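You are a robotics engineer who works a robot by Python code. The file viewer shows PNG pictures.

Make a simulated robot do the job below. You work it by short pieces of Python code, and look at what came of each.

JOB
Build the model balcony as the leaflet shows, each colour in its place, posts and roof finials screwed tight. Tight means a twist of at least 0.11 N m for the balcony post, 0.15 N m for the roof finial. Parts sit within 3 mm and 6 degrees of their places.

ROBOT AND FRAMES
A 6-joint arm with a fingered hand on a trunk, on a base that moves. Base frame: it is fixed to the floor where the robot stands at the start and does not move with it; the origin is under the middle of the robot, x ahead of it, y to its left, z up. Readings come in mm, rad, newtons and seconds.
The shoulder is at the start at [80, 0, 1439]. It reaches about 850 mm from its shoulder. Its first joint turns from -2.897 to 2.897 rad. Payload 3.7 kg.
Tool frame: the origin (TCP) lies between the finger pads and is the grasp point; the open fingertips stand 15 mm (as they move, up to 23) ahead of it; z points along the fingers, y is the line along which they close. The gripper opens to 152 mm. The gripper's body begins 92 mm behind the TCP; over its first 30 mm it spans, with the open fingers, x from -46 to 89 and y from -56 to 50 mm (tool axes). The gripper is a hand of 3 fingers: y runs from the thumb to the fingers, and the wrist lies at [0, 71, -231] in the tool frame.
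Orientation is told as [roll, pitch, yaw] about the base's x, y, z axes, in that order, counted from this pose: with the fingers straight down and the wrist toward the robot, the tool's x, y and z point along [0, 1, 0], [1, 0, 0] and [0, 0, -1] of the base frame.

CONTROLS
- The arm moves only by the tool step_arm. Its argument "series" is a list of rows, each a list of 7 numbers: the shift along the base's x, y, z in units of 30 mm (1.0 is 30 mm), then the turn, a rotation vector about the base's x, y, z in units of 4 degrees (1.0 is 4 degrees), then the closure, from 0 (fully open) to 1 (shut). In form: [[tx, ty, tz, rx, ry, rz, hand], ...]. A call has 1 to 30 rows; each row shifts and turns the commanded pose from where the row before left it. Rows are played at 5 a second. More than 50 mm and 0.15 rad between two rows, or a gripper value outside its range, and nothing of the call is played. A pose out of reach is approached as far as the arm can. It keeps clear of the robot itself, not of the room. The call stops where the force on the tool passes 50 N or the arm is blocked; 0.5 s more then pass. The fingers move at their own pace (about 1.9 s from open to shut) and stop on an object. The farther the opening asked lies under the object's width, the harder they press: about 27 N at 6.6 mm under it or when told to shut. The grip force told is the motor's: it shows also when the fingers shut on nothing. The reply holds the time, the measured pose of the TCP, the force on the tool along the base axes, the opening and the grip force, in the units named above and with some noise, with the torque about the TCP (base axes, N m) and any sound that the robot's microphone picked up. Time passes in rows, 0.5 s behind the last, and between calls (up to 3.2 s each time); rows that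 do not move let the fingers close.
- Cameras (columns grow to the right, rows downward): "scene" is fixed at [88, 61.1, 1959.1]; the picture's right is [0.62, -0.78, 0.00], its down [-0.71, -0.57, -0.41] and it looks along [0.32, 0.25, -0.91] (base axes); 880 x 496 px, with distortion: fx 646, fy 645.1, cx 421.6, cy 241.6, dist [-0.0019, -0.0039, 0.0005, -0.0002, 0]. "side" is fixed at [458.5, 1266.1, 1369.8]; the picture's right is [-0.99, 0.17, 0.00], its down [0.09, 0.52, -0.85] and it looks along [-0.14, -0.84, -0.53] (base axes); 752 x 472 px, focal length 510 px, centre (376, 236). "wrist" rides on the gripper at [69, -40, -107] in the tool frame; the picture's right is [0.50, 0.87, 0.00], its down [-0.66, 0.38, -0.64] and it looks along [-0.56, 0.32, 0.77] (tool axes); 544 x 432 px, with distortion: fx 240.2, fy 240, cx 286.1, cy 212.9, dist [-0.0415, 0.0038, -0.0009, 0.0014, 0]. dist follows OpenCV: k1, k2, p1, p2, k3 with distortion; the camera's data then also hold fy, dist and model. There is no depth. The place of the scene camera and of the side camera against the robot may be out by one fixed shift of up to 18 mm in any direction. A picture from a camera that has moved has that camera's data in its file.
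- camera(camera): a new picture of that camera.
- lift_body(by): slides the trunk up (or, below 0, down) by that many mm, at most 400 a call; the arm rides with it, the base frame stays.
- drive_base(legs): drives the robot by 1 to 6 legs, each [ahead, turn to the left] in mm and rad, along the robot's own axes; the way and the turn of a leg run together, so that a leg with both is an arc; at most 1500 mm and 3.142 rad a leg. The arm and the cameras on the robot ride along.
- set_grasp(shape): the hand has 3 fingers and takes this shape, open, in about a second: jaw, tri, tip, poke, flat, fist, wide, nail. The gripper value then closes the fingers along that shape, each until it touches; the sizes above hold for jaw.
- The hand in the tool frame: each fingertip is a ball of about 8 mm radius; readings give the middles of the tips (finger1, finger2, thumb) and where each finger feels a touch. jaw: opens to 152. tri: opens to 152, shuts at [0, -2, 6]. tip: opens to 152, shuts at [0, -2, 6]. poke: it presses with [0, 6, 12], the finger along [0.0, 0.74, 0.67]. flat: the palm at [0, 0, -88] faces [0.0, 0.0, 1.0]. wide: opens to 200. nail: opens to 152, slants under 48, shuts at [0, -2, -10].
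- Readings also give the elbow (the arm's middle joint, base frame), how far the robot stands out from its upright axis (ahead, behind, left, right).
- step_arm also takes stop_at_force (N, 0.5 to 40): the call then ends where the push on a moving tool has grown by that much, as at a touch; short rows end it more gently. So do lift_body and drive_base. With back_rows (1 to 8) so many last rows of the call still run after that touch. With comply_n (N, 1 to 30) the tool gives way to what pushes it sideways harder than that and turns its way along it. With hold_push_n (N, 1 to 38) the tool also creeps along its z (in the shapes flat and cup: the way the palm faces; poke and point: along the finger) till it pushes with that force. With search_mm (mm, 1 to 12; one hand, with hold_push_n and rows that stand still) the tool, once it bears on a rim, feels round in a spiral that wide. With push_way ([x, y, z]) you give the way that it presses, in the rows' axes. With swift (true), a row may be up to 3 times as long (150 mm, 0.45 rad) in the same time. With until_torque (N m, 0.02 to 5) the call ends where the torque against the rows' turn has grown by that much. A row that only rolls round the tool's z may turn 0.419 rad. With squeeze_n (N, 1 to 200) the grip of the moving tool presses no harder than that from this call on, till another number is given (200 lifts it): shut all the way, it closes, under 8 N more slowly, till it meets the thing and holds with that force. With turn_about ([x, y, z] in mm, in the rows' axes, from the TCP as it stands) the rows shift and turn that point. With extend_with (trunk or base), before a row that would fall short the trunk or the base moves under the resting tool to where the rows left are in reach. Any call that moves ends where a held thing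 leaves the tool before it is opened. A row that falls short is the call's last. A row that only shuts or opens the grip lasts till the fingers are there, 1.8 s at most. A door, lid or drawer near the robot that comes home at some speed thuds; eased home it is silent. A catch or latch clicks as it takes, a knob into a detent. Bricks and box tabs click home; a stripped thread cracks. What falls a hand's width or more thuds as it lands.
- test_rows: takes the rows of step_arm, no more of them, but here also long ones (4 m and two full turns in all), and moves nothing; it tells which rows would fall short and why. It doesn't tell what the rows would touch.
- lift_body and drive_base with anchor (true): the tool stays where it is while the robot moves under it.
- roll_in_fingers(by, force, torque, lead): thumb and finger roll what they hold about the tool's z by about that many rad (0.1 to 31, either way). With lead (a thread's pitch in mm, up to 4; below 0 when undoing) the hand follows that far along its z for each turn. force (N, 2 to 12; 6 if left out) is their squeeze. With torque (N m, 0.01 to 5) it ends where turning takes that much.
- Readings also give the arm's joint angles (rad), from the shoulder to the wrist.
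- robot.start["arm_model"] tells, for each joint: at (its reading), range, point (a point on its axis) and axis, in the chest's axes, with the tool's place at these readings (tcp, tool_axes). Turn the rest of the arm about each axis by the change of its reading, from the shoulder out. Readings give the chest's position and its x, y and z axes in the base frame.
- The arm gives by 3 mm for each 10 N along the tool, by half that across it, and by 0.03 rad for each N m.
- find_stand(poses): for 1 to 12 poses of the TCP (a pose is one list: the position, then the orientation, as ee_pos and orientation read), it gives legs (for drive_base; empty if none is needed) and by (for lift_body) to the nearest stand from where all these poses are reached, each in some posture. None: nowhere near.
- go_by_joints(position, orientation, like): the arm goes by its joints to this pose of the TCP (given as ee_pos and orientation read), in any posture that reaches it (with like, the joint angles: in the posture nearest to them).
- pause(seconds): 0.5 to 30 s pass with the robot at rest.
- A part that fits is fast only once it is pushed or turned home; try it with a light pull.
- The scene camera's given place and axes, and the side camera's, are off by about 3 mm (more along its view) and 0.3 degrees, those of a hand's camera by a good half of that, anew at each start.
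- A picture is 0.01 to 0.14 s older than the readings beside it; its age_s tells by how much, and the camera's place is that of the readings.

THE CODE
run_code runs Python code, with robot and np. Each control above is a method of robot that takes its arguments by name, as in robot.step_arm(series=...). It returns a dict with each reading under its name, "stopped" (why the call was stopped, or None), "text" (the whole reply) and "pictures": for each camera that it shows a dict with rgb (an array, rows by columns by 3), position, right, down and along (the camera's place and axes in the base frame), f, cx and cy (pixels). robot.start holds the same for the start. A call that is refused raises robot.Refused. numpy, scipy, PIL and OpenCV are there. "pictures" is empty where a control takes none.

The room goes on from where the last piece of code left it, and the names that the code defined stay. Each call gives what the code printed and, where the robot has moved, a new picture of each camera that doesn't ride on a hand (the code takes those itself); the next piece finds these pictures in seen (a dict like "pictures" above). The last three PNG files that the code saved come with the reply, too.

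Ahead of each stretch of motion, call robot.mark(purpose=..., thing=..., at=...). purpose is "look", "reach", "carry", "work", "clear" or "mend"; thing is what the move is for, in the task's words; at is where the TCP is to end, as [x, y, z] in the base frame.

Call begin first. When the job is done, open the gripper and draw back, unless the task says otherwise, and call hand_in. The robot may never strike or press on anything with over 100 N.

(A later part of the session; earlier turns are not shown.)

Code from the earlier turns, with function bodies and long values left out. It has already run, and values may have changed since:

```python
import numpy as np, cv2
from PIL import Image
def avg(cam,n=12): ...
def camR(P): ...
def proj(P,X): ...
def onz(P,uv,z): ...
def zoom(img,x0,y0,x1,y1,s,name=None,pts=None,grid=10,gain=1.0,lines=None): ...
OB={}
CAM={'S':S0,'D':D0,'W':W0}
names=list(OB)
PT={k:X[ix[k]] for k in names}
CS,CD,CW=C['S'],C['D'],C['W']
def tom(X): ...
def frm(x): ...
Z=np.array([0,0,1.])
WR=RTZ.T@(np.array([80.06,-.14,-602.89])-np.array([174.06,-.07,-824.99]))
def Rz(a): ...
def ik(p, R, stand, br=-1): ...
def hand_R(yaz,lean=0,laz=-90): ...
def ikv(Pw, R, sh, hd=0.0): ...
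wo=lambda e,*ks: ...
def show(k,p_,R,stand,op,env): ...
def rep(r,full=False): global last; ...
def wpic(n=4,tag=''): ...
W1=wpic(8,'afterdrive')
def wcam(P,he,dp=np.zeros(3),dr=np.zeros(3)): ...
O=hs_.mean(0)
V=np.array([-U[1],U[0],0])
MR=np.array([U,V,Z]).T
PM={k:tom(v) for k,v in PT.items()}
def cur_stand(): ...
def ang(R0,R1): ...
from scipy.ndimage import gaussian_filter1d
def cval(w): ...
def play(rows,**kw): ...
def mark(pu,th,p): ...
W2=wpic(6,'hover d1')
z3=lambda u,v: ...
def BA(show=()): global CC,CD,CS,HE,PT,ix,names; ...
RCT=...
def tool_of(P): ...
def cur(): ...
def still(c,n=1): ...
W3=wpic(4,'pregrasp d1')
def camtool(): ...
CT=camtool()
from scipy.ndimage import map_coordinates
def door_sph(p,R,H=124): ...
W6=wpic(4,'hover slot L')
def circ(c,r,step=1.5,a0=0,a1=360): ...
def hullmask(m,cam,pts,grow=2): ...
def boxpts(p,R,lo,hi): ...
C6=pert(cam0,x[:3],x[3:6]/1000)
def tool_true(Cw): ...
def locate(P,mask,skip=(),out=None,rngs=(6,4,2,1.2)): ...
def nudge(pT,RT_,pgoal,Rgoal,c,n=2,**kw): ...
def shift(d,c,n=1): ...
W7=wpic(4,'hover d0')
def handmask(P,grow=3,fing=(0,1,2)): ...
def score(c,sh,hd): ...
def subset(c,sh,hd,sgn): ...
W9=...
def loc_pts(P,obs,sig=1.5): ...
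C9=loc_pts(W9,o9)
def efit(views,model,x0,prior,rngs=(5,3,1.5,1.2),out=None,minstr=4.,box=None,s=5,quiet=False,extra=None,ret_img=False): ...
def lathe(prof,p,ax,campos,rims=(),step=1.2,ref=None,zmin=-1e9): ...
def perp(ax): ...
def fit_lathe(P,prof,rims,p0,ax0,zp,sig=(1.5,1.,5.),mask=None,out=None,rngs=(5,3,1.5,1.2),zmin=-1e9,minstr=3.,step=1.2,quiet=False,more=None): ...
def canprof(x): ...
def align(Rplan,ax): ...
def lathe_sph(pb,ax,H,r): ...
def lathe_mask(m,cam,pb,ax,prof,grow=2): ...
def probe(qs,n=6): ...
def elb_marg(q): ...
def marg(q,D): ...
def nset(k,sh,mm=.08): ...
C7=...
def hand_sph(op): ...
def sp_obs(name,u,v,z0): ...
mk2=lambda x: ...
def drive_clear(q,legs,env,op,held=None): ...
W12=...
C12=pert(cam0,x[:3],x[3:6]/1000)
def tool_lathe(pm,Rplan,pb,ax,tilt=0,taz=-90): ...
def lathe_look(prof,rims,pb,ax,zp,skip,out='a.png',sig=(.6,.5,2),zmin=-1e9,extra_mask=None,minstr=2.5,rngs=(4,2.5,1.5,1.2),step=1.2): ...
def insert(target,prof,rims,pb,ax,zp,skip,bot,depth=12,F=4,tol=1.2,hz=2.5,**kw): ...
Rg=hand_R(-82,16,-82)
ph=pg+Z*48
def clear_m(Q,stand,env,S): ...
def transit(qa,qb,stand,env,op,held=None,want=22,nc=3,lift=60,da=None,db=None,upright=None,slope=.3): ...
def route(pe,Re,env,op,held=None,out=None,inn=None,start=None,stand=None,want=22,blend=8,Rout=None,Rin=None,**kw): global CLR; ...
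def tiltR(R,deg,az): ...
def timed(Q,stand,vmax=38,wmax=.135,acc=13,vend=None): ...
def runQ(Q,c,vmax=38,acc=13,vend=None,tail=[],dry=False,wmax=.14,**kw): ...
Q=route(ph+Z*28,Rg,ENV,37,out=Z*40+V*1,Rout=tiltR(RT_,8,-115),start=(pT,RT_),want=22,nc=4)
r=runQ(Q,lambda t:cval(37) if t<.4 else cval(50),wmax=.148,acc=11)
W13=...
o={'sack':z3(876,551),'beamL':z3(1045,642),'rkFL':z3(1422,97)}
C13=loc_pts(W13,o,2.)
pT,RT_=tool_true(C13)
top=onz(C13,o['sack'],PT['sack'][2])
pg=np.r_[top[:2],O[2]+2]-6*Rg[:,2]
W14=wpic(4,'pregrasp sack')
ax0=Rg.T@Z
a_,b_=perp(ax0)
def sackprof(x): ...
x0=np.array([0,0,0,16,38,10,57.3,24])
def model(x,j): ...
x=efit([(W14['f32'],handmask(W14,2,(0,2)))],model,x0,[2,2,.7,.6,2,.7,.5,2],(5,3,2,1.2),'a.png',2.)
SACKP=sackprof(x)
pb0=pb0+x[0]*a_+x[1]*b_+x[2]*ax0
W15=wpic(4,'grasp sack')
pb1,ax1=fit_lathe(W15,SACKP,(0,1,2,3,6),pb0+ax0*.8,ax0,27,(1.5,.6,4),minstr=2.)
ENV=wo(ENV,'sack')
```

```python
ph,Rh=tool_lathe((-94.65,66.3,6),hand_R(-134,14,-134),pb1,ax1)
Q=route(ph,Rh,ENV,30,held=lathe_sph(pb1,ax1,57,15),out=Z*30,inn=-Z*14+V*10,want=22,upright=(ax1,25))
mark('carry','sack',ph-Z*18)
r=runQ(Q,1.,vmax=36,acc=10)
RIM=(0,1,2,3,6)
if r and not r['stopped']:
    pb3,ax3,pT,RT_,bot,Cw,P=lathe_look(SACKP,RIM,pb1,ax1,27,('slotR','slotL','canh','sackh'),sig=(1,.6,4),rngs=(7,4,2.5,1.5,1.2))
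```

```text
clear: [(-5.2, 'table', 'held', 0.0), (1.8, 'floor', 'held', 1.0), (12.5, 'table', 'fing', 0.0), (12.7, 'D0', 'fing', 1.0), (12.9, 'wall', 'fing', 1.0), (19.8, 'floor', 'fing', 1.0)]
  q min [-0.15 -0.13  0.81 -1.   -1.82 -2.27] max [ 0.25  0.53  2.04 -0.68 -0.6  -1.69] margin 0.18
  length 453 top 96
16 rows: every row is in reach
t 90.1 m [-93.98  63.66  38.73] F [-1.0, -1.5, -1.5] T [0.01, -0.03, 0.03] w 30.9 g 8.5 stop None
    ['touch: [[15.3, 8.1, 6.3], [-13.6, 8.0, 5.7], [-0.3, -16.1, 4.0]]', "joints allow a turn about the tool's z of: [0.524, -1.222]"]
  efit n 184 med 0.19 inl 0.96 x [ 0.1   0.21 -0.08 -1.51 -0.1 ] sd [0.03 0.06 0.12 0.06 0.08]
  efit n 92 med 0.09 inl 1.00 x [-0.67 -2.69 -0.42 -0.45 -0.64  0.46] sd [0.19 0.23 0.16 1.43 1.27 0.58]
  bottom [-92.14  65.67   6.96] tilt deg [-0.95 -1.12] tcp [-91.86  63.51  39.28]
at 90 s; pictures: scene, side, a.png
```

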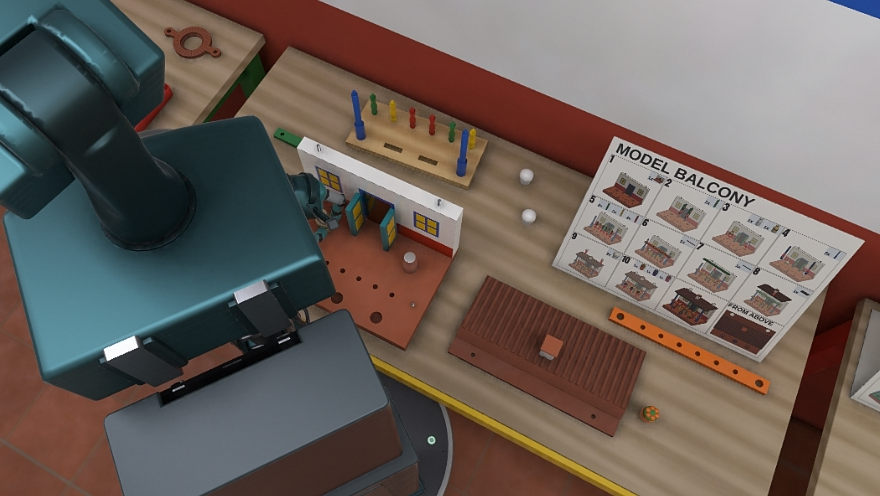

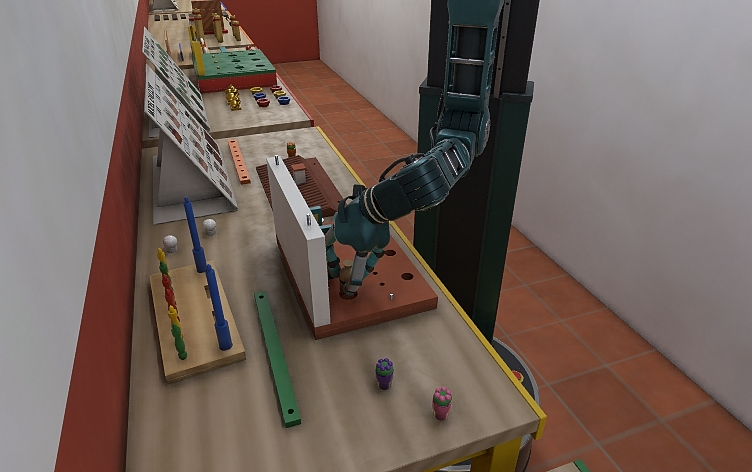

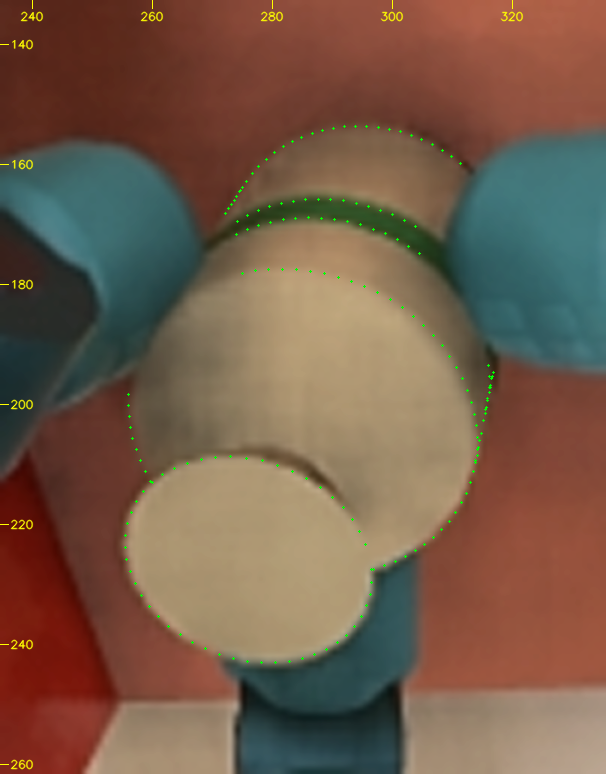

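```python
LOC=[(CC['W1'],W1),(CC['W2'],W2),(CC['W3'],W3),(C6,W6),(C7,W7),(C9,W9),(C12,W12),(C13,W13),(Cw,P)]
_locate=locate
def locate(P,mask,skip=(),out=None,rngs=(6,4,2,1.2)):
    c=_locate(P,mask,skip,out,rngs); LOC.append((c,P)); return c
def insert(target,prof,rims,pb,ax,zp,skip,bot,pT,RT_,depth=12,F=4,tol=1.0,hz=2.5,tilt=(0,-90),ttol=1.2,**kw):
    err=np.array([target[0]-bot[0],target[1]-bot[1],0]); pgo,Rgo=tool_lathe((target[0],target[1],min(hz,bot[2])),RT_,pb,ax,*tilt)
    if np.linalg.norm(err)>tol or np.degrees(ang(RT_,Rgo))>ttol:
        nudge(pT,RT_,pgo,Rgo,1.,2 if np.linalg.norm(pgo-pT)<9 else 3)
        pb,ax,pT,RT_,bot,Cw,P=lathe_look(prof,rims,pb,ax,zp,skip,**kw); err=np.array([target[0]-bot[0],target[1]-bot[1],0])
        if np.linalg.norm(err)>1.8: print('still off',err); return None
    z0=np.array(last['ee_pos']); d=bot[2]+depth+5.5
    r=play(shift(MR@err-Z*.5,1.)+shift(-Z*d,1.,int(d/2.4)),stop_at_force=F)
    print('  went down %.1f expected %.1f'%(z0[2]-last['ee_pos'][2],bot[2]+depth))
    return pb,ax
mark('work','sack',frm([-95,64,21]))
SK=('slotR','slotL','canh','sackh')
o=insert((-94.65,66.8),SACKP,RIM,pb3,ax3,27,SK,bot,pT,RT_)
pb3,ax3,pT,RT_,bot,Cw,P=lathe_look(SACKP,RIM,*o,27,SK,'b.png',zmin=14)
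A_=[];b_=[]
for c,P_ in LOC:
    pt,Rt_=tool_true(c); rp=(P_['ee']+tool_of(P_)[0])/2; print((pt-rp)@MR,(pt-rp)@Rt_); A_.append(np.c_[np.eye(3),Rt_]); b_.append(pt-rp)
A_=np.vstack(A_+[np.eye(6)*.4]); b_=np.r_[np.concatenate(b_),np.zeros(6)]; sol=np.linalg.lstsq(A_,b_,rcond=None)[0]; print('world',sol[:3]@MR,'tool',sol[3:])
print('axis at tips',pb3+ax3*(5.2-pb3[2])/ax3[2],P['tips'].mean(0))
```

```text
t 91.0 m [-96.55  67.14  35.13] F [-0.1, 0.2, -0.9] T [-0.05, -0.01, 0.03] w 31.0 g 8.7 stop None
    ['touch: [[15.0, 8.2, 6.0], [-12.8, 8.3, 5.9], [-0.1, -16.1, 3.7]]', "joints allow a turn about the tool's z of: [0.524, -1.222]"]
  efit n 185 med 0.21 inl 0.96 x [ 0.    0.   -0.06  0.05 -0.02] sd [0.03 0.06 0.12 0.06 0.09]
  efit n 86 med 0.10 inl 1.00 x [-0.55 -2.72  0.95 -0.43 -1.13 -0.19] sd [0.18 0.22 0.17 1.43 1.27 0.6 ]
  bottom [-95.    67.12   1.82] tilt deg [ 0.09 -0.12] tcp [-94.13  65.52  34.22]
t 93.2 m [-95.43  66.1   19.93] F [0.4, 1.7, 0.6] T [0.02, -0.03, 0.02] w 30.3 g 12.2 stop stopped in row 9: the force on the tool changed by as much as was asked; the commanded pose now lies on the row's line, as far along as the tool got
    ['touch: [[15.3, 7.6, 6.2], [-14.5, 8.0, 5.6], [0.1, -15.6, 4.5]]', "joints allow a turn about the tool's z of: [0.524, -1.222]", "stopped in row 9: the force on the tool changed by as much as was asked; the commanded pose now lies on the row's line, as far along as the tool got"]
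  went down 15.2 expected 13.8
  efit n 145 med 0.19 inl 0.97 x [-0.03  0.13  0.24 -0.06 -0.32] sd [0.04 0.07 0.12 0.09 0.12]
  efit n 73 med 0.09 inl 1.00 x [-0.56 -2.75  0.72 -1.   -0.44 -0.48] sd [0.17 0.2  0.16 1.42 1.26 0.64]
  bottom [-94.98  66.9  -11.79] tilt deg [ 0.21 -0.31] tcp [-93.94  65.15  20.36]
[ 0.44 -0.12 -0.2 ] [-0.45  0.1   0.21]
[0.06 0.04 0.07] [ 0.07  0.06 -0.04]
[ 0.58  0.61 -0.29] [0.66 0.03 0.59]
[-0.46 -1.22  0.  ] [-0.15 -1.07 -0.73]
[ 1.01 -0.35 -0.25] [-0.    0.83  0.71]
[-1.39  0.77 -0.13] [-1.19 -0.97 -0.42]
[0.07 0.42 0.95] [ 0.67  0.09 -0.79]
[ 2.45 -0.08  1.13] [ 2.42  0.1  -1.2 ]
[ 2.34 -0.65  0.05] [ 2.14 -1.13  0.24]
[ 2.53 -1.29  0.02] [ 2.71 -0.81  0.17]
[ 2.11 -0.99  0.55] [ 2.21 -0.85 -0.36]
world [ 1.03 -0.53 -0.83] tool [ 0.72 -0.67 -1.06]
axis at tips [-1.78  0.71  5.2 ] [0.4  0.23 4.9 ]
at 93 s; pictures: scene, side, a.png, b.png
```

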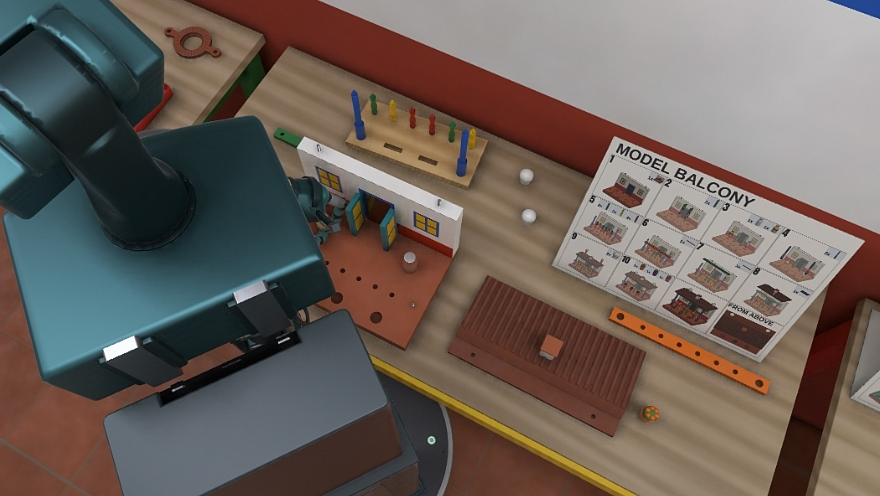

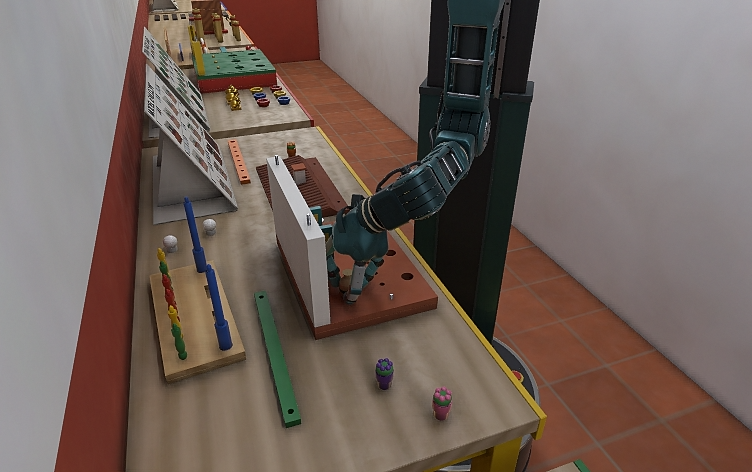

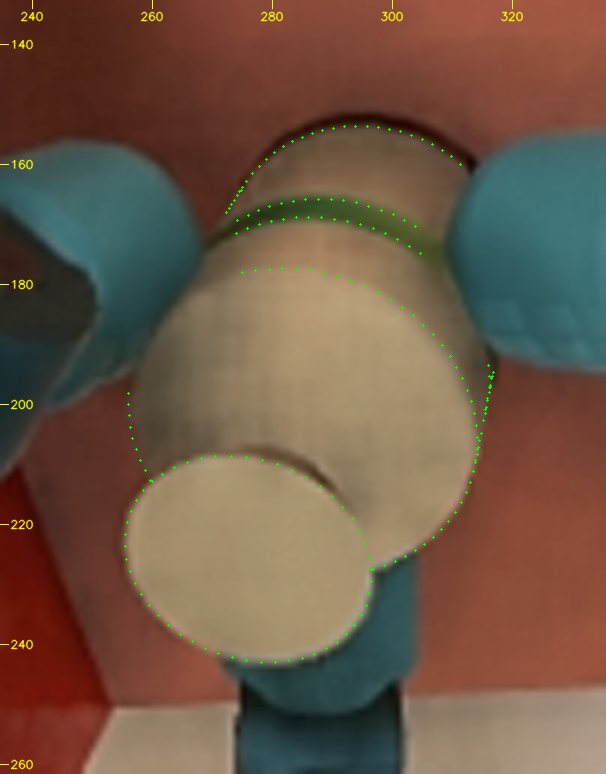

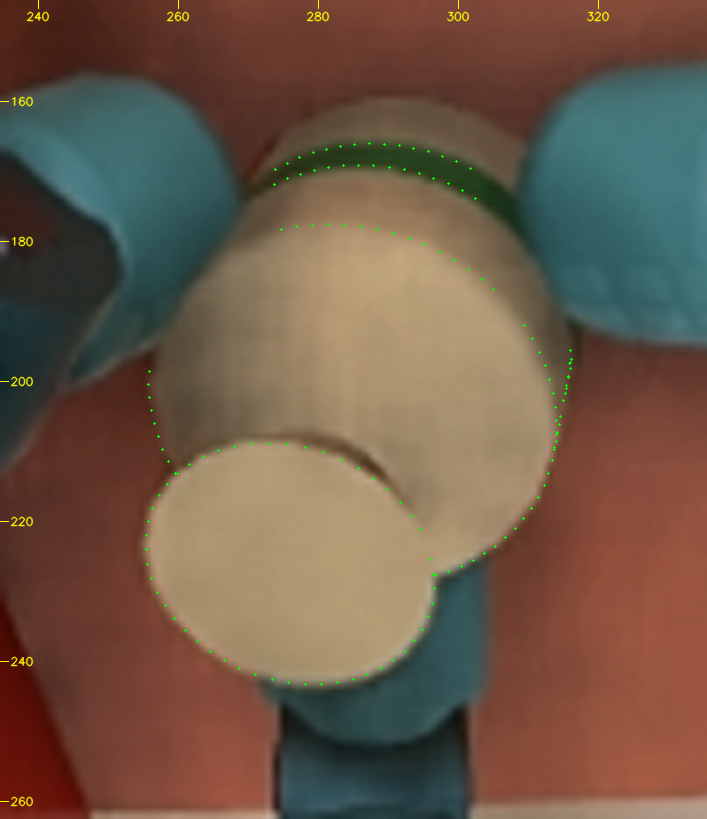

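```python
dHE=np.array([1.1,-.75,0]); pT=pT-RT_@dHE; HE=HE.copy(); HE[:3]+=RCT@dHE; CT=camtool(); print(CT['position'])
ENV['Sack']=('c',(-94.65,66.8),16.2,0,27); ENV['Sacktop']=('c',(-94.65,66.8),11,27,46)
# thread pitch from the wall stud
zs=np.arange(171,186,.05); pts=frm(np.c_[np.full(len(zs),-119.2),np.full(len(zs),132.3),zs]); e=C6['position']-pts[0]; e[2]=0; e/=np.linalg.norm(e)
uv=proj(C6,pts+e*2.9); k=(uv[:,0]<543)&(uv[:,1]>0); g_=map_coordinates(W6['f32'].mean(2),[uv[k,1],uv[k,0]],order=3); g_=g_-gaussian_filter1d(g_,25)
ps_=np.arange(.6,2.6,.01); amp=[abs((g_*np.exp(2j*np.pi*zs[k]/p_)).sum()) for p_ in ps_]; print('pitch',ps_[np.argmax(amp)],zs[k].min(),zs[k].max())
zoom(W6['rgb'],495,25,544,80,16,'b.png',pts=uv[k][::20])
def postprof(x): return [(0,x[0]),(x[1],x[0]),(x[1],x[2]),(x[3],x[2]),(x[3],x[4]),(x[5]-3,x[4]),(x[5],x[4]-1.8)]
x0=np.array([10.2,59.5,6.7,159,3.6,169.,0,0,0,0]); VW=[(C7,W7,'postR'),(CC['W2'],W2,'postR'),(CC['W1'],W1,'postL'),(CC['W1'],W1,'postR'),(CC['W2'],W2,'postL')]
def model(x,j):
    c,P_,k=VW[j]; o=x[6:8] if k=='postL' else x[8:10]
    Pn,Tn,vis=lathe(postprof(x),frm(np.r_[PM[k][:2]+o,-20]),Z,c['position'],(1,3),2.,ref=postprof(x0),zmin=11); return Pn,Tn,c,vis
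x=efit([(P_['f32'],handmask(P_,3)) for c,P_,k in VW],model,x0,[1,3,1,3,1,2,1,1,1,1],(3,2,1.2),'a.png'); POSTP=postprof(x); POSTXY={'postL':PM['postL'][:2]+x[6:8],'postR':PM['postR'][:2]+x[8:10]}
def yawrange(pm,sh,hd,sg=-1,mm=.02):
    ys=np.arange(-180,180,2); R=np.array([hand_R(y) for y in ys]); q,el,D=ikv(frm(pm)+6*Z+R@WR,R,sh,hd); m=marg(q,D); k=(m>mm)&(q[:,5]*sg>0); return ys[k]
sh,hd=cur_stand()
for z in (1364,1420,1478):
    s_=np.r_[sh[:2],z]; print(z,[(len(y)*2,int(y[0]),int(y[-1])) if len(y) else 0 for y in (yawrange(pm,s_,hd) for pm in ((-134.4,0,90),(134.4,0,90),np.r_[PM['postL'][:2],66],np.r_[PM['postR'][:2],66]))])
```

```text
[  70.    -42.13 -107.46]
pitch 1.0000000000000004 171.0 180.40000000000214
  efit n 790 med 0.16 inl 0.91 x [  9.93  58.8    6.28 160.     3.34 170.33   0.62  -0.14   0.26  -0.3 ] sd [0.02 0.1  0.01 0.09 0.09 0.31 0.07 0.07 0.06 0.03]
1364 [(72, -132, -62), (70, -180, 178), (92, -172, -82), (94, -180, 178)]
1420 [(64, -146, -84), (86, -180, 178), (68, -146, -80), (66, -170, -106)]
1478 [(82, -164, -84), (104, -180, 178), (26, -102, -78), (26, -128, -104)]
at 93 s; pictures: b.png
```

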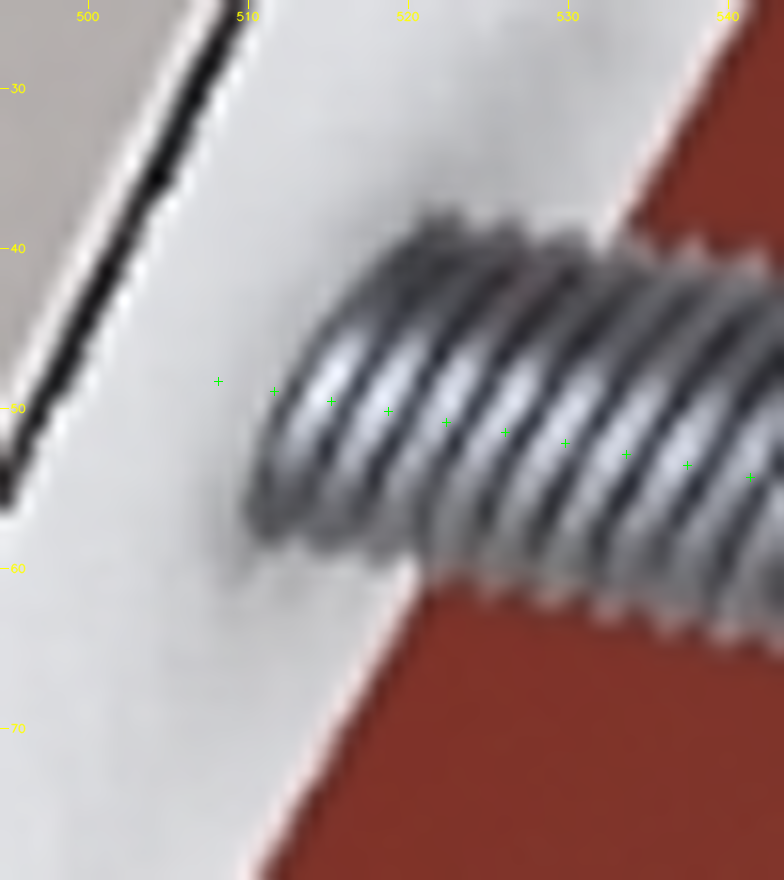

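```python
p0,R0=cur(); mark('clear','sack',p0+Z*40)
play(still(cval(39),2))
Rg=hand_R(-112); pg=frm(np.r_[POSTXY['postL'],70+6])
OFF=MR@np.array([1.0,-.4,.3])   # located minus reported, at this stand
env=dict(ENV); env['postL']=('c',tuple(POSTXY['postL']),6.3,-10,150.5)
Q=route(pg,Rg,env,39,out=Z*38,start=(pT,RT_),inn=-Z*92,want=22,nc=3)
mark('reach','balcony post',pg)
if min(c[0] for c in CLR if c[1] not in('Sack','floor','Sacktop'))>4:
    r=runQ(Q,lambda t:cval(39) if t<.5 else cval(36),acc=12,vend=8)
    if r and not r['stopped']:
        W16=wpic(4,'pregrasp postL'); pbP,axP=fit_lathe(W16,POSTP,(1,3),np.array([0,0,96.]),Rg.T@Z,90,(2.5,1,.3),out='a.png',zmin=11,rngs=(8,5,3,1.5,1.2)); print(pbP,axP*57.3,'axis at tips',pbP+axP*(6-pbP[2])/axP[2])
```

```text
t 94.3 m [-95.37  65.88  20.73] F [-0.1, 0.0, -0.2] T [0.02, -0.02, 0.03] w 37.8 g 0.0 stop None
    ['mean force: [0.1, 1.3, 0.4]', "joints allow a turn about the tool's z of: [0.524, -1.222]"]
  clear: [(0.8, 'Sack', 'fing', 0.0), (1.5, 'floor', 'fing', 0.0), (6.0, 'Sacktop', 'fing', 0.04), (10.3, 'wall', 'fing', 0.01), (11.4, 'postL', 'fing', 0.87), (12.2, 'D0', 'fing', 0.0)]
  q min [ 0.04 -0.13  1.24 -1.   -1.92 -2.46] max [ 0.53  0.63  2.42 -0.47 -1.25 -1.65] margin 0.09
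  length 556 top 244
18 rows: every row is in reach
t 98.4 m [-138.24  288.2    76.33] F [-0.7, -0.4, 0.7] T [0.02, -0.01, -0.03] w 34.7 g 0.1 stop None
    ["joints allow a turn about the tool's z of: [1.222, -0.524]"]
  efit n 306 med 0.22 inl 0.87 x [ 0.49  0.28  1.35 -0.09 -0.09] sd [0.06 0.09 0.12 0.05 0.08]
[-0.43 -0.63 94.65] [  0.09   0.09 -57.3 ] axis at tips [-0.28 -0.49  6.  ]
at 98 s; pictures: scene, side, a.png
```

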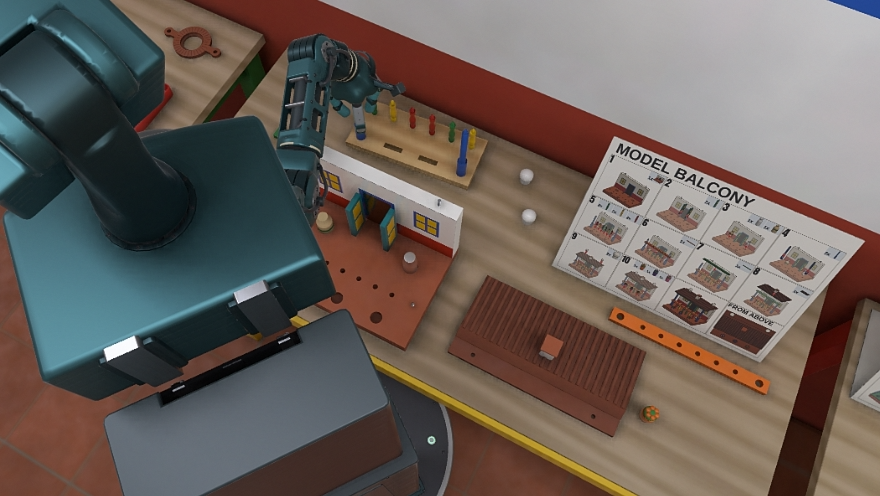

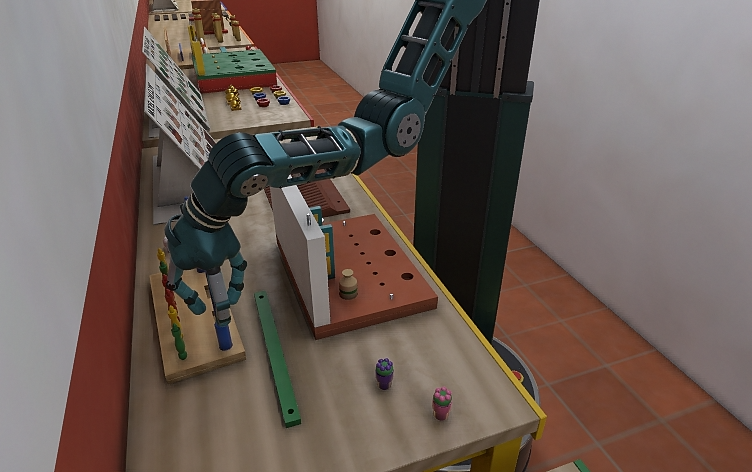

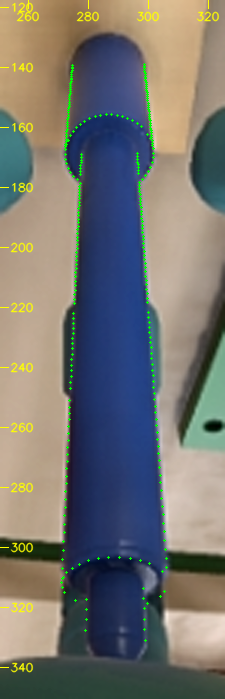

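```python
c_=pbP+axP*(6-pbP[2])/axP[2]; R0=cur()[1]
play(shift(R0@np.r_[c_[:2],0],cval(24))+still(1.,2),squeeze_n=12); print(last['fingertips'])
mark('carry','balcony post',frm([-134.4,0,104]))
play(shift(Z*22,1.,3),stop_at_force=8); print(last['fingertips'])
W17=wpic(4,'lift postL')
a_,b_=perp(axP); piv=pbP+axP*90
def pp(x):
    ax=axP+np.radians(x[3])*a_+np.radians(x[4])*b_; ax/=np.linalg.norm(ax); return piv+x[0]*a_+x[1]*b_+x[2]*axP-ax*90,ax
def model(x,j):
    pr=[(x[5],POSTP[0][1])]+POSTP[1:]; Pn,Tn,vis=lathe(pr,*pp(x),CT['position'],(0,1,3),1.2,ref=POSTP); return Pn,Tn,CT,vis
x=efit([(W17['f32'],handmask(W17,2,(0,2)))],model,np.zeros(6),[1,1,.7,2,2,4],(6,4,2,1.2),'a.png',3.,box=(240,105,340,345))
pb1,ax1=pp(x); print(pb1,ax1*57.3,'axis at tips',pb1+ax1*(6-pb1[2])/ax1[2])
zoom(W17['rgb'],245,100,335,190,10,'b.png',gain=1.4)
```

```text
t 100.2 m [-138.22  288.29   75.83] F [0.3, 0.2, -0.3] T [-0.03, 0.01, 0.0] w 9.7 g 8.4 stop None
    ['mean force: [0.04, -0.18, -0.1]', 'touch: [[3.2, 3.6, 6.7], [-6.6, 4.2, 5.1], [-0.4, -6.1, 5.8]]', "joints allow a turn about the tool's z of: [1.222, -0.524]"]
[[9.4, 5.7, 6.3], [-11.7, 7.0, 5.0], [0.2, -10.5, 5.7]]
t 101.5 m [-140.2   288.08   97.93] F [-0.3, 0.0, 0.0] T [-0.01, 0.01, -0.02] w 9.7 g 7.8 stop None
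    ['touch: [[3.8, 3.7, 6.0], [-6.5, 4.0, 5.0], [-0.9, -6.3, 6.1]]', "joints allow a turn about the tool's z of: [1.396, -0.524]"]
[[9.4, 5.7, 6.3], [-11.7, 7.0, 5.0], [0.2, -10.5, 5.7]]
  efit n 262 med 0.22 inl 0.83 x [  0.38  -1.15   2.2    1.11  -1.95 -21.11] sd [0.06 0.1  0.13 0.05 0.08 0.62]
[-2.34  0.73 92.38] [  2.05  -1.02 -57.25] axis at tips [ 0.75 -0.8   6.  ]
at 101 s; pictures: scene, side, a.png, b.png
```

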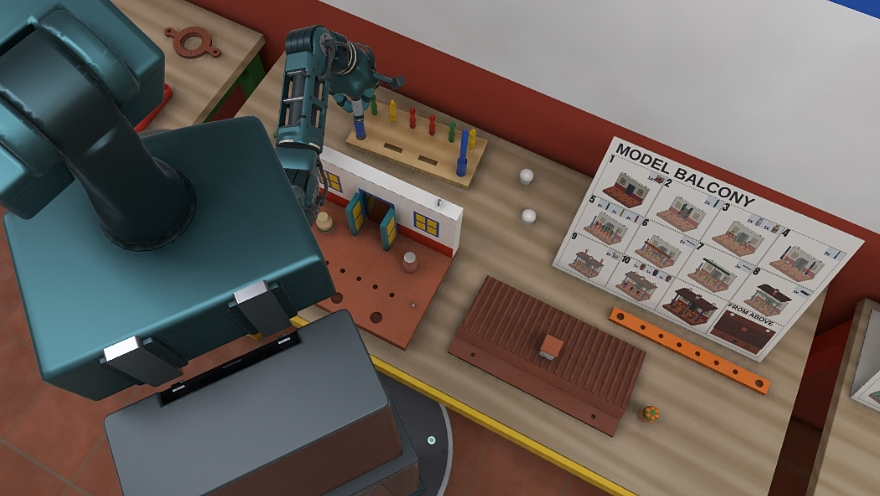

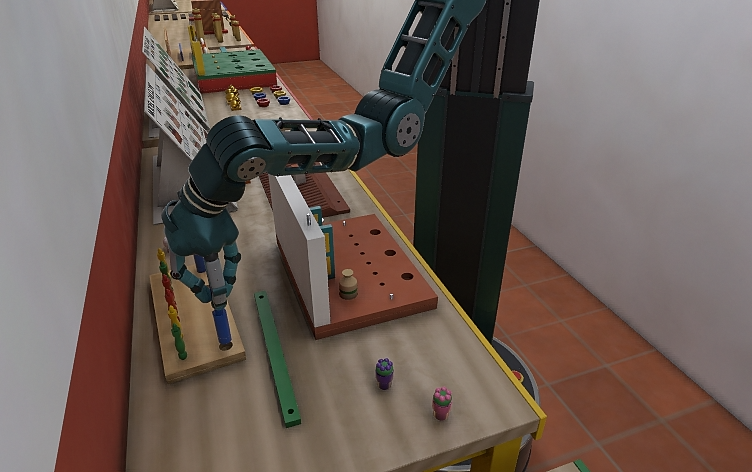

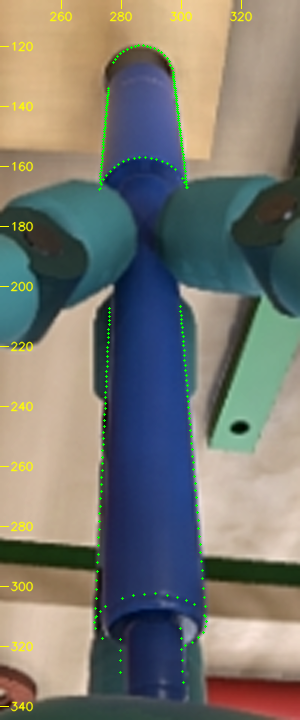

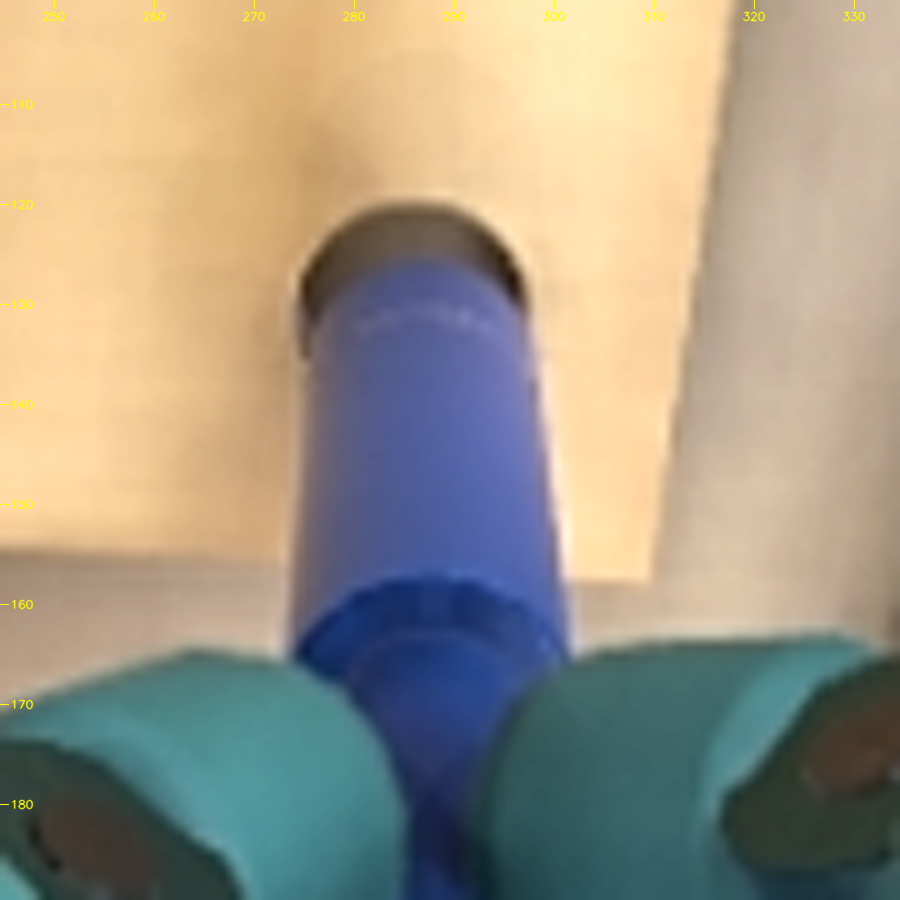

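```python
S1=avg('scene',6); D1=avg('side',6)
a=zoom(W16['rgb'],255,280,325,345,10,None,gain=1.8); b=zoom(W17['rgb'],255,280,325,345,10,None,gain=1.8)
c=zoom(W16['rgb'],255,115,325,180,10,None,gain=1.6); d=zoom(W17['rgb'],255,115,325,180,10,None,gain=1.6)
Image.fromarray(np.vstack([np.hstack([a,b]),np.hstack([c,d])])).save('a.png')
def camin(C_,pT,RT_):
    Q=dict(C_); Q['position']=(C_['position']-pT)@RT_; Q['right'],Q['down'],Q['along']=camR(C_)@RT_; return Q
for nm,P_,pb_,ax_ in (('pre',W16,pbP,axP),):
    for z,r in ((10,9.93),(58.8,9.93),(160,6.28),(160,3.34)):
        e=CT['position']-pb_; e-=ax_*(e@ax_); e/=np.linalg.norm(e); print(z,r,proj(CT,pb_+ax_*z+e*r))
print(proj(CT,pbP+e*9.93))
```

```text
10 9.93 [[286.46 128.08]]
58.8 9.93 [[286.78 155.69]]
160 6.28 [[288.64 303.3 ]]
160 3.34 [[288.7  307.67]]
[[286.41 123.72]]
at 101 s; pictures: a.png
```

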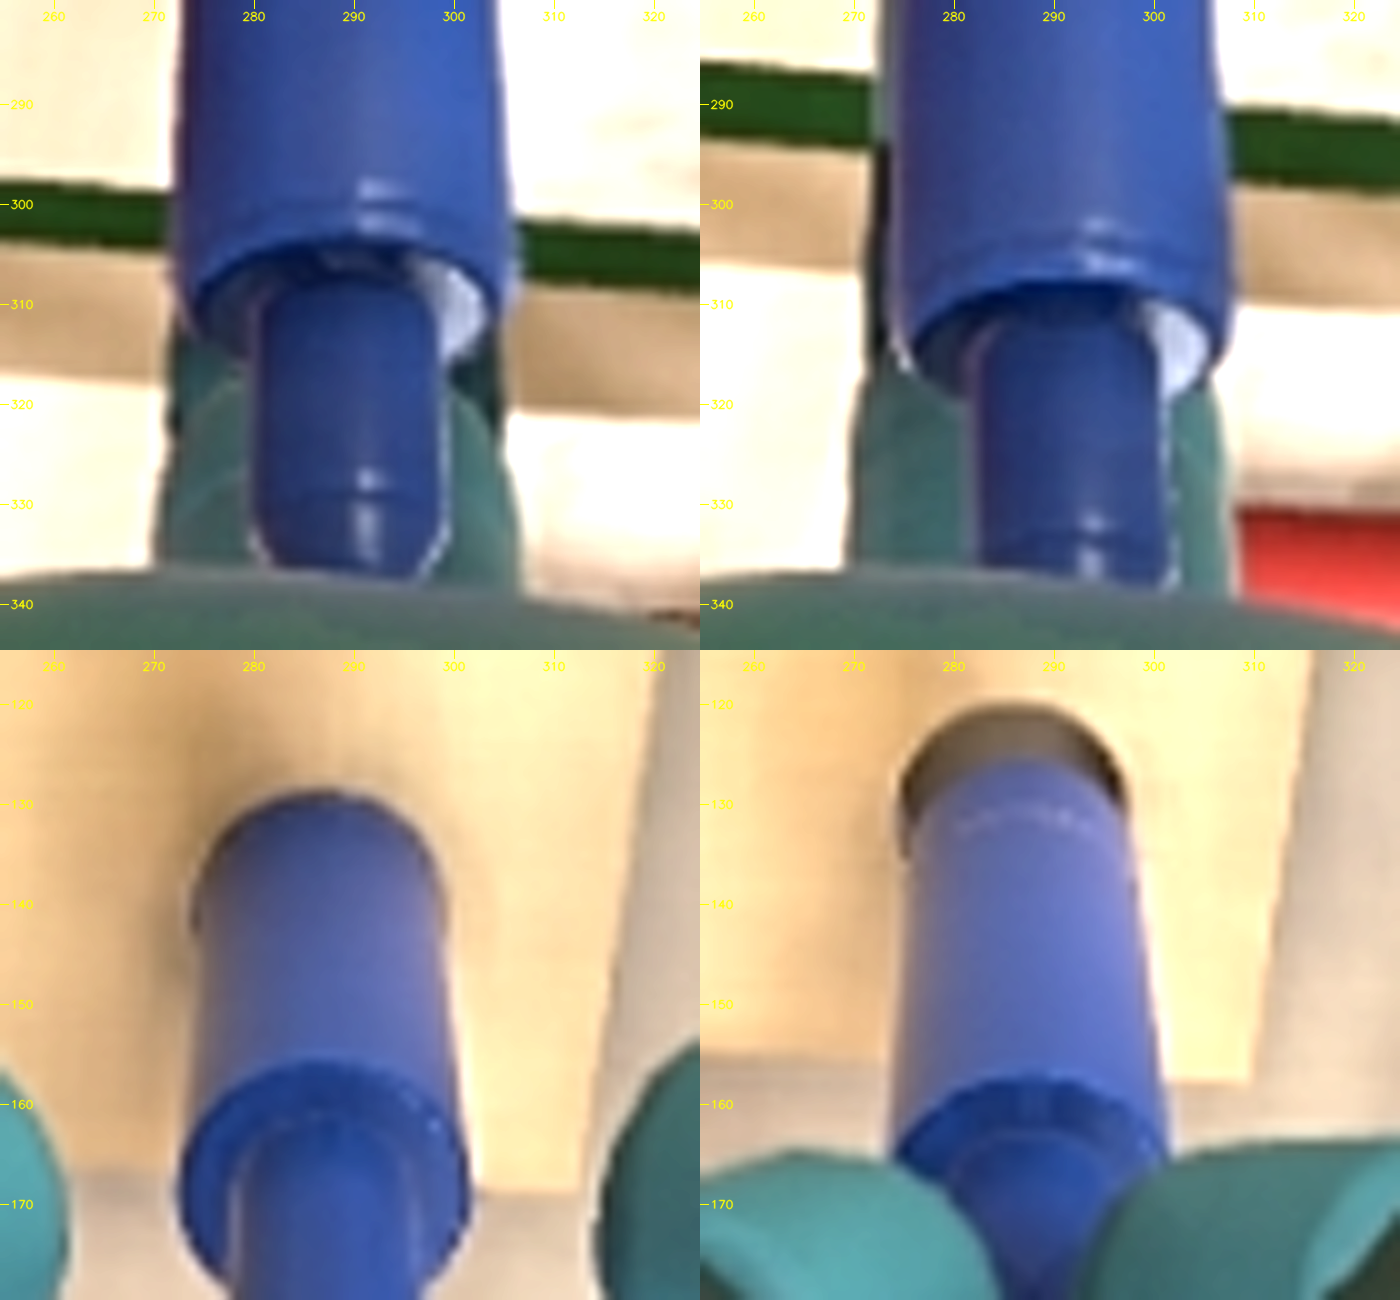

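```python
PR_=(0,1,3)
pb1,ax1=fit_lathe(W17,POSTP,PR_,pbP+axP*1.8+np.array([.4,.5,0]),axP,88,(.7,1,1),out='a.png',rngs=(2.5,1.5,1.2),minstr=2.5); print(pb1,ax1*57.3,'axis at tips',pb1+ax1*(6-pb1[2])/ax1[2])
ENV=wo(ENV,'postL'); ENV['studL']=('c',(-134.4,0),3,0,8.7); ENV['studR']=('c',(134.4,0),3,0,8.7)
ph,Rh=tool_lathe((-134.4,0,17),hand_R(-80),pb1,ax1); show('hover',tom(ph),Rh,cur_stand(),12,ENV)
for y in (-70,-80,-90,-100,-110,-120,-130): print(y,ik(frm([-134.4,0,98]),hand_R(y),cur_stand())[0],elb_marg(ik(frm([-134.4,0,98]),hand_R(y),cur_stand())[0][None]))
```

```text
efit n 265 med 0.24 inl 0.80 x [ 0.71 -0.58  1.2   0.45 -0.94] sd [0.07 0.1  0.13 0.04 0.07]
[-0.88 -0.15 91.64] [  1.04  -0.36 -57.29] axis at tips [ 0.67 -0.68  6.  ]
       hover [ 0.11 -0.26  2.35 -0.41 -1.51 -2.6 ] 305 [(59.3, 'wall', 'fing'), (71.2, 'Sacktop', 'fing'), (75.0, 'wsL', 'fing')]
-70 [ 0.19 -0.3   2.34 -0.25 -1.39 -2.8 ] [9.63]
-80 [ 0.13 -0.28  2.33 -0.38 -1.46 -2.6 ] [15.3]
-90 [ 0.09 -0.25  2.31 -0.5  -1.55 -2.42] [23.69]
-100 [ 0.05 -0.22  2.28 -0.59 -1.65 -2.27] [34.08]
-110 [ 0.03 -0.19  2.25 -0.67 -1.75 -2.13] [45.75]
-120 [ 0.01 -0.15  2.22 -0.73 -1.86 -2.  ] [58.07]
-130 [ 0.01 -0.12  2.18 -0.77 -1.97 -1.88] [70.53]
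at 101 s; pictures: a.png
```

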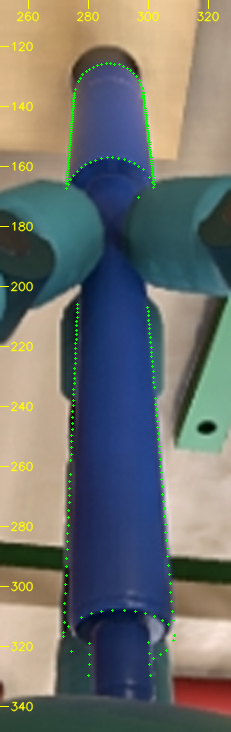

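```python
POSTP=[(0,9.93),(58.8,9.93),(58.8,6.28),(159.3,6.28),(160,5.75),(160,3.34),(167.3,3.34),(170.3,1.6)]; PR_=(0,1,4)
ph,Rh=tool_lathe((-134.4,0,17),hand_R(-80),pb1,ax1)
Q=route(ph-OFF,Rh,ENV,12,held=lathe_sph(pb1,ax1,100,9),out=Z*20,inn=-Z*25,want=22,upright=(ax1,6))
r=runQ(Q,1.,vmax=34,acc=10)
def look2(prof,rims,pb,ax,zp,skip,out='a.png',sig=(.7,1.,1.2),fixed=('side',),zmin=-1e9,rngs=(3,2,1.5,1.2),minstr=2.5):
    P=wpic(5); m=lathe_mask(handmask(P),CT,pb,ax,prof,3); cam0=wcam(P,HE)
    for k,ob in ENV.items():
        if k[0] in 'DSPCR' and k not in('Roof',):
            if ob[0]=='b': pts=boxpts(np.array(ob[1],float),Rz(ob[3]),-np.array(ob[2]),np.array(ob[2]))
            else: pts=np.vstack([circ((ob[1][0],ob[1][1],z),ob[2],3)[0] for z in (ob[3],ob[4])])
            hullmask(m,cam0,frm(pts),3)
    Cw=locate(P,m,skip); pT,RT_=tool_true(Cw); more=[]
    for nm in fixed:
        I=avg(nm,5); cam=camin(CD if nm=='side' else CS,pT,RT_); S=hand_sph(float(last['gripper_width']))[0]; mk_=np.zeros(I['rgb'].shape[:2],np.uint8)
        uv=proj(cam,S[:,:3]); dd=(S[:,:3]-cam['position'])@cam['along']
        for (u,v),r_,d_ in zip(uv,S[:,3],dd): cv2.circle(mk_,(int(u),int(v)),int(r_*cam['f']/d_+2.5),1,-1)
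        more.append((I['f32'],cam,mk_))
    a_,b_=fit_lathe(P,prof,rims,pb,ax,zp,sig,out=out,minstr=minstr,rngs=rngs,zmin=zmin,more=more)
    bot=tom(pT+RT_@a_); print('  bottom',bot,'tilt deg',np.degrees((RT_@b_)@MR)[:2],'tcp',tom(pT),'in tool',a_,b_[:2]*57.3)
    return a_,b_,pT,RT_,bot,Cw,P
SK=('slotR','slotL','canh','sackh')
if r and not r['stopped']:
    pb3,ax3,pT,RT_,bot,Cw,P=look2(POSTP,PR_,pb1,ax1,86,SK)
    zoom(P['rgb'],130,0,440,230,4,'b.png',grid=20,pts=proj(Cw,frm([[-134.4,0,8.6],[-134.4,0,0]])))
```

```text
clear: [(5.5, 'studL', 'held', 1.0), (13.8, 'rack', 'held', 0.0), (14.2, 'floor', 'held', 1.0), (21.7, 'wall', 'fing', 0.56), (27.6, 'wall', 'held', 0.59), (29.8, 'table', 'held', 0.0)]
  q min [ 0.1  -0.26  1.31 -0.48 -1.81 -2.68] max [ 0.53  0.52  2.45 -0.41 -1.32 -2.36] margin 0.12
  length 417 top 194
16 rows: every row is in reach
t 105.1 m [-135.48    1.25  107.23] F [0.9, -0.9, -0.3] T [-0.04, -0.01, -0.03] w 8.6 g 9.0 stop None
    ['touch: [[3.7, 3.8, 6.6], [-7.0, 3.6, 6.0], [-1.0, -5.6, 5.4]]', "joints allow a turn about the tool's z of: [0.873, -0.349]"]
  efit n 125 med 0.07 inl 1.00 x [-0.11 -1.59  0.52  0.17  0.27 -0.09] sd [0.29 0.29 0.22 1.23 1.35 0.63]
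  efit n 351 med 0.23 inl 0.84 x [-1.2   1.51 -2.5   0.49  1.97] sd [0.05 0.08 0.09 0.03 0.06]
  bottom [-131.17   -1.49   13.59] tilt deg [-2.07  0.2 ] tcp [-133.65   -0.58  107.66] in tool [ 0.51  1.8  94.09] [-0.93 -0.85]
at 105 s; pictures: scene, side, a.png, b.png
```

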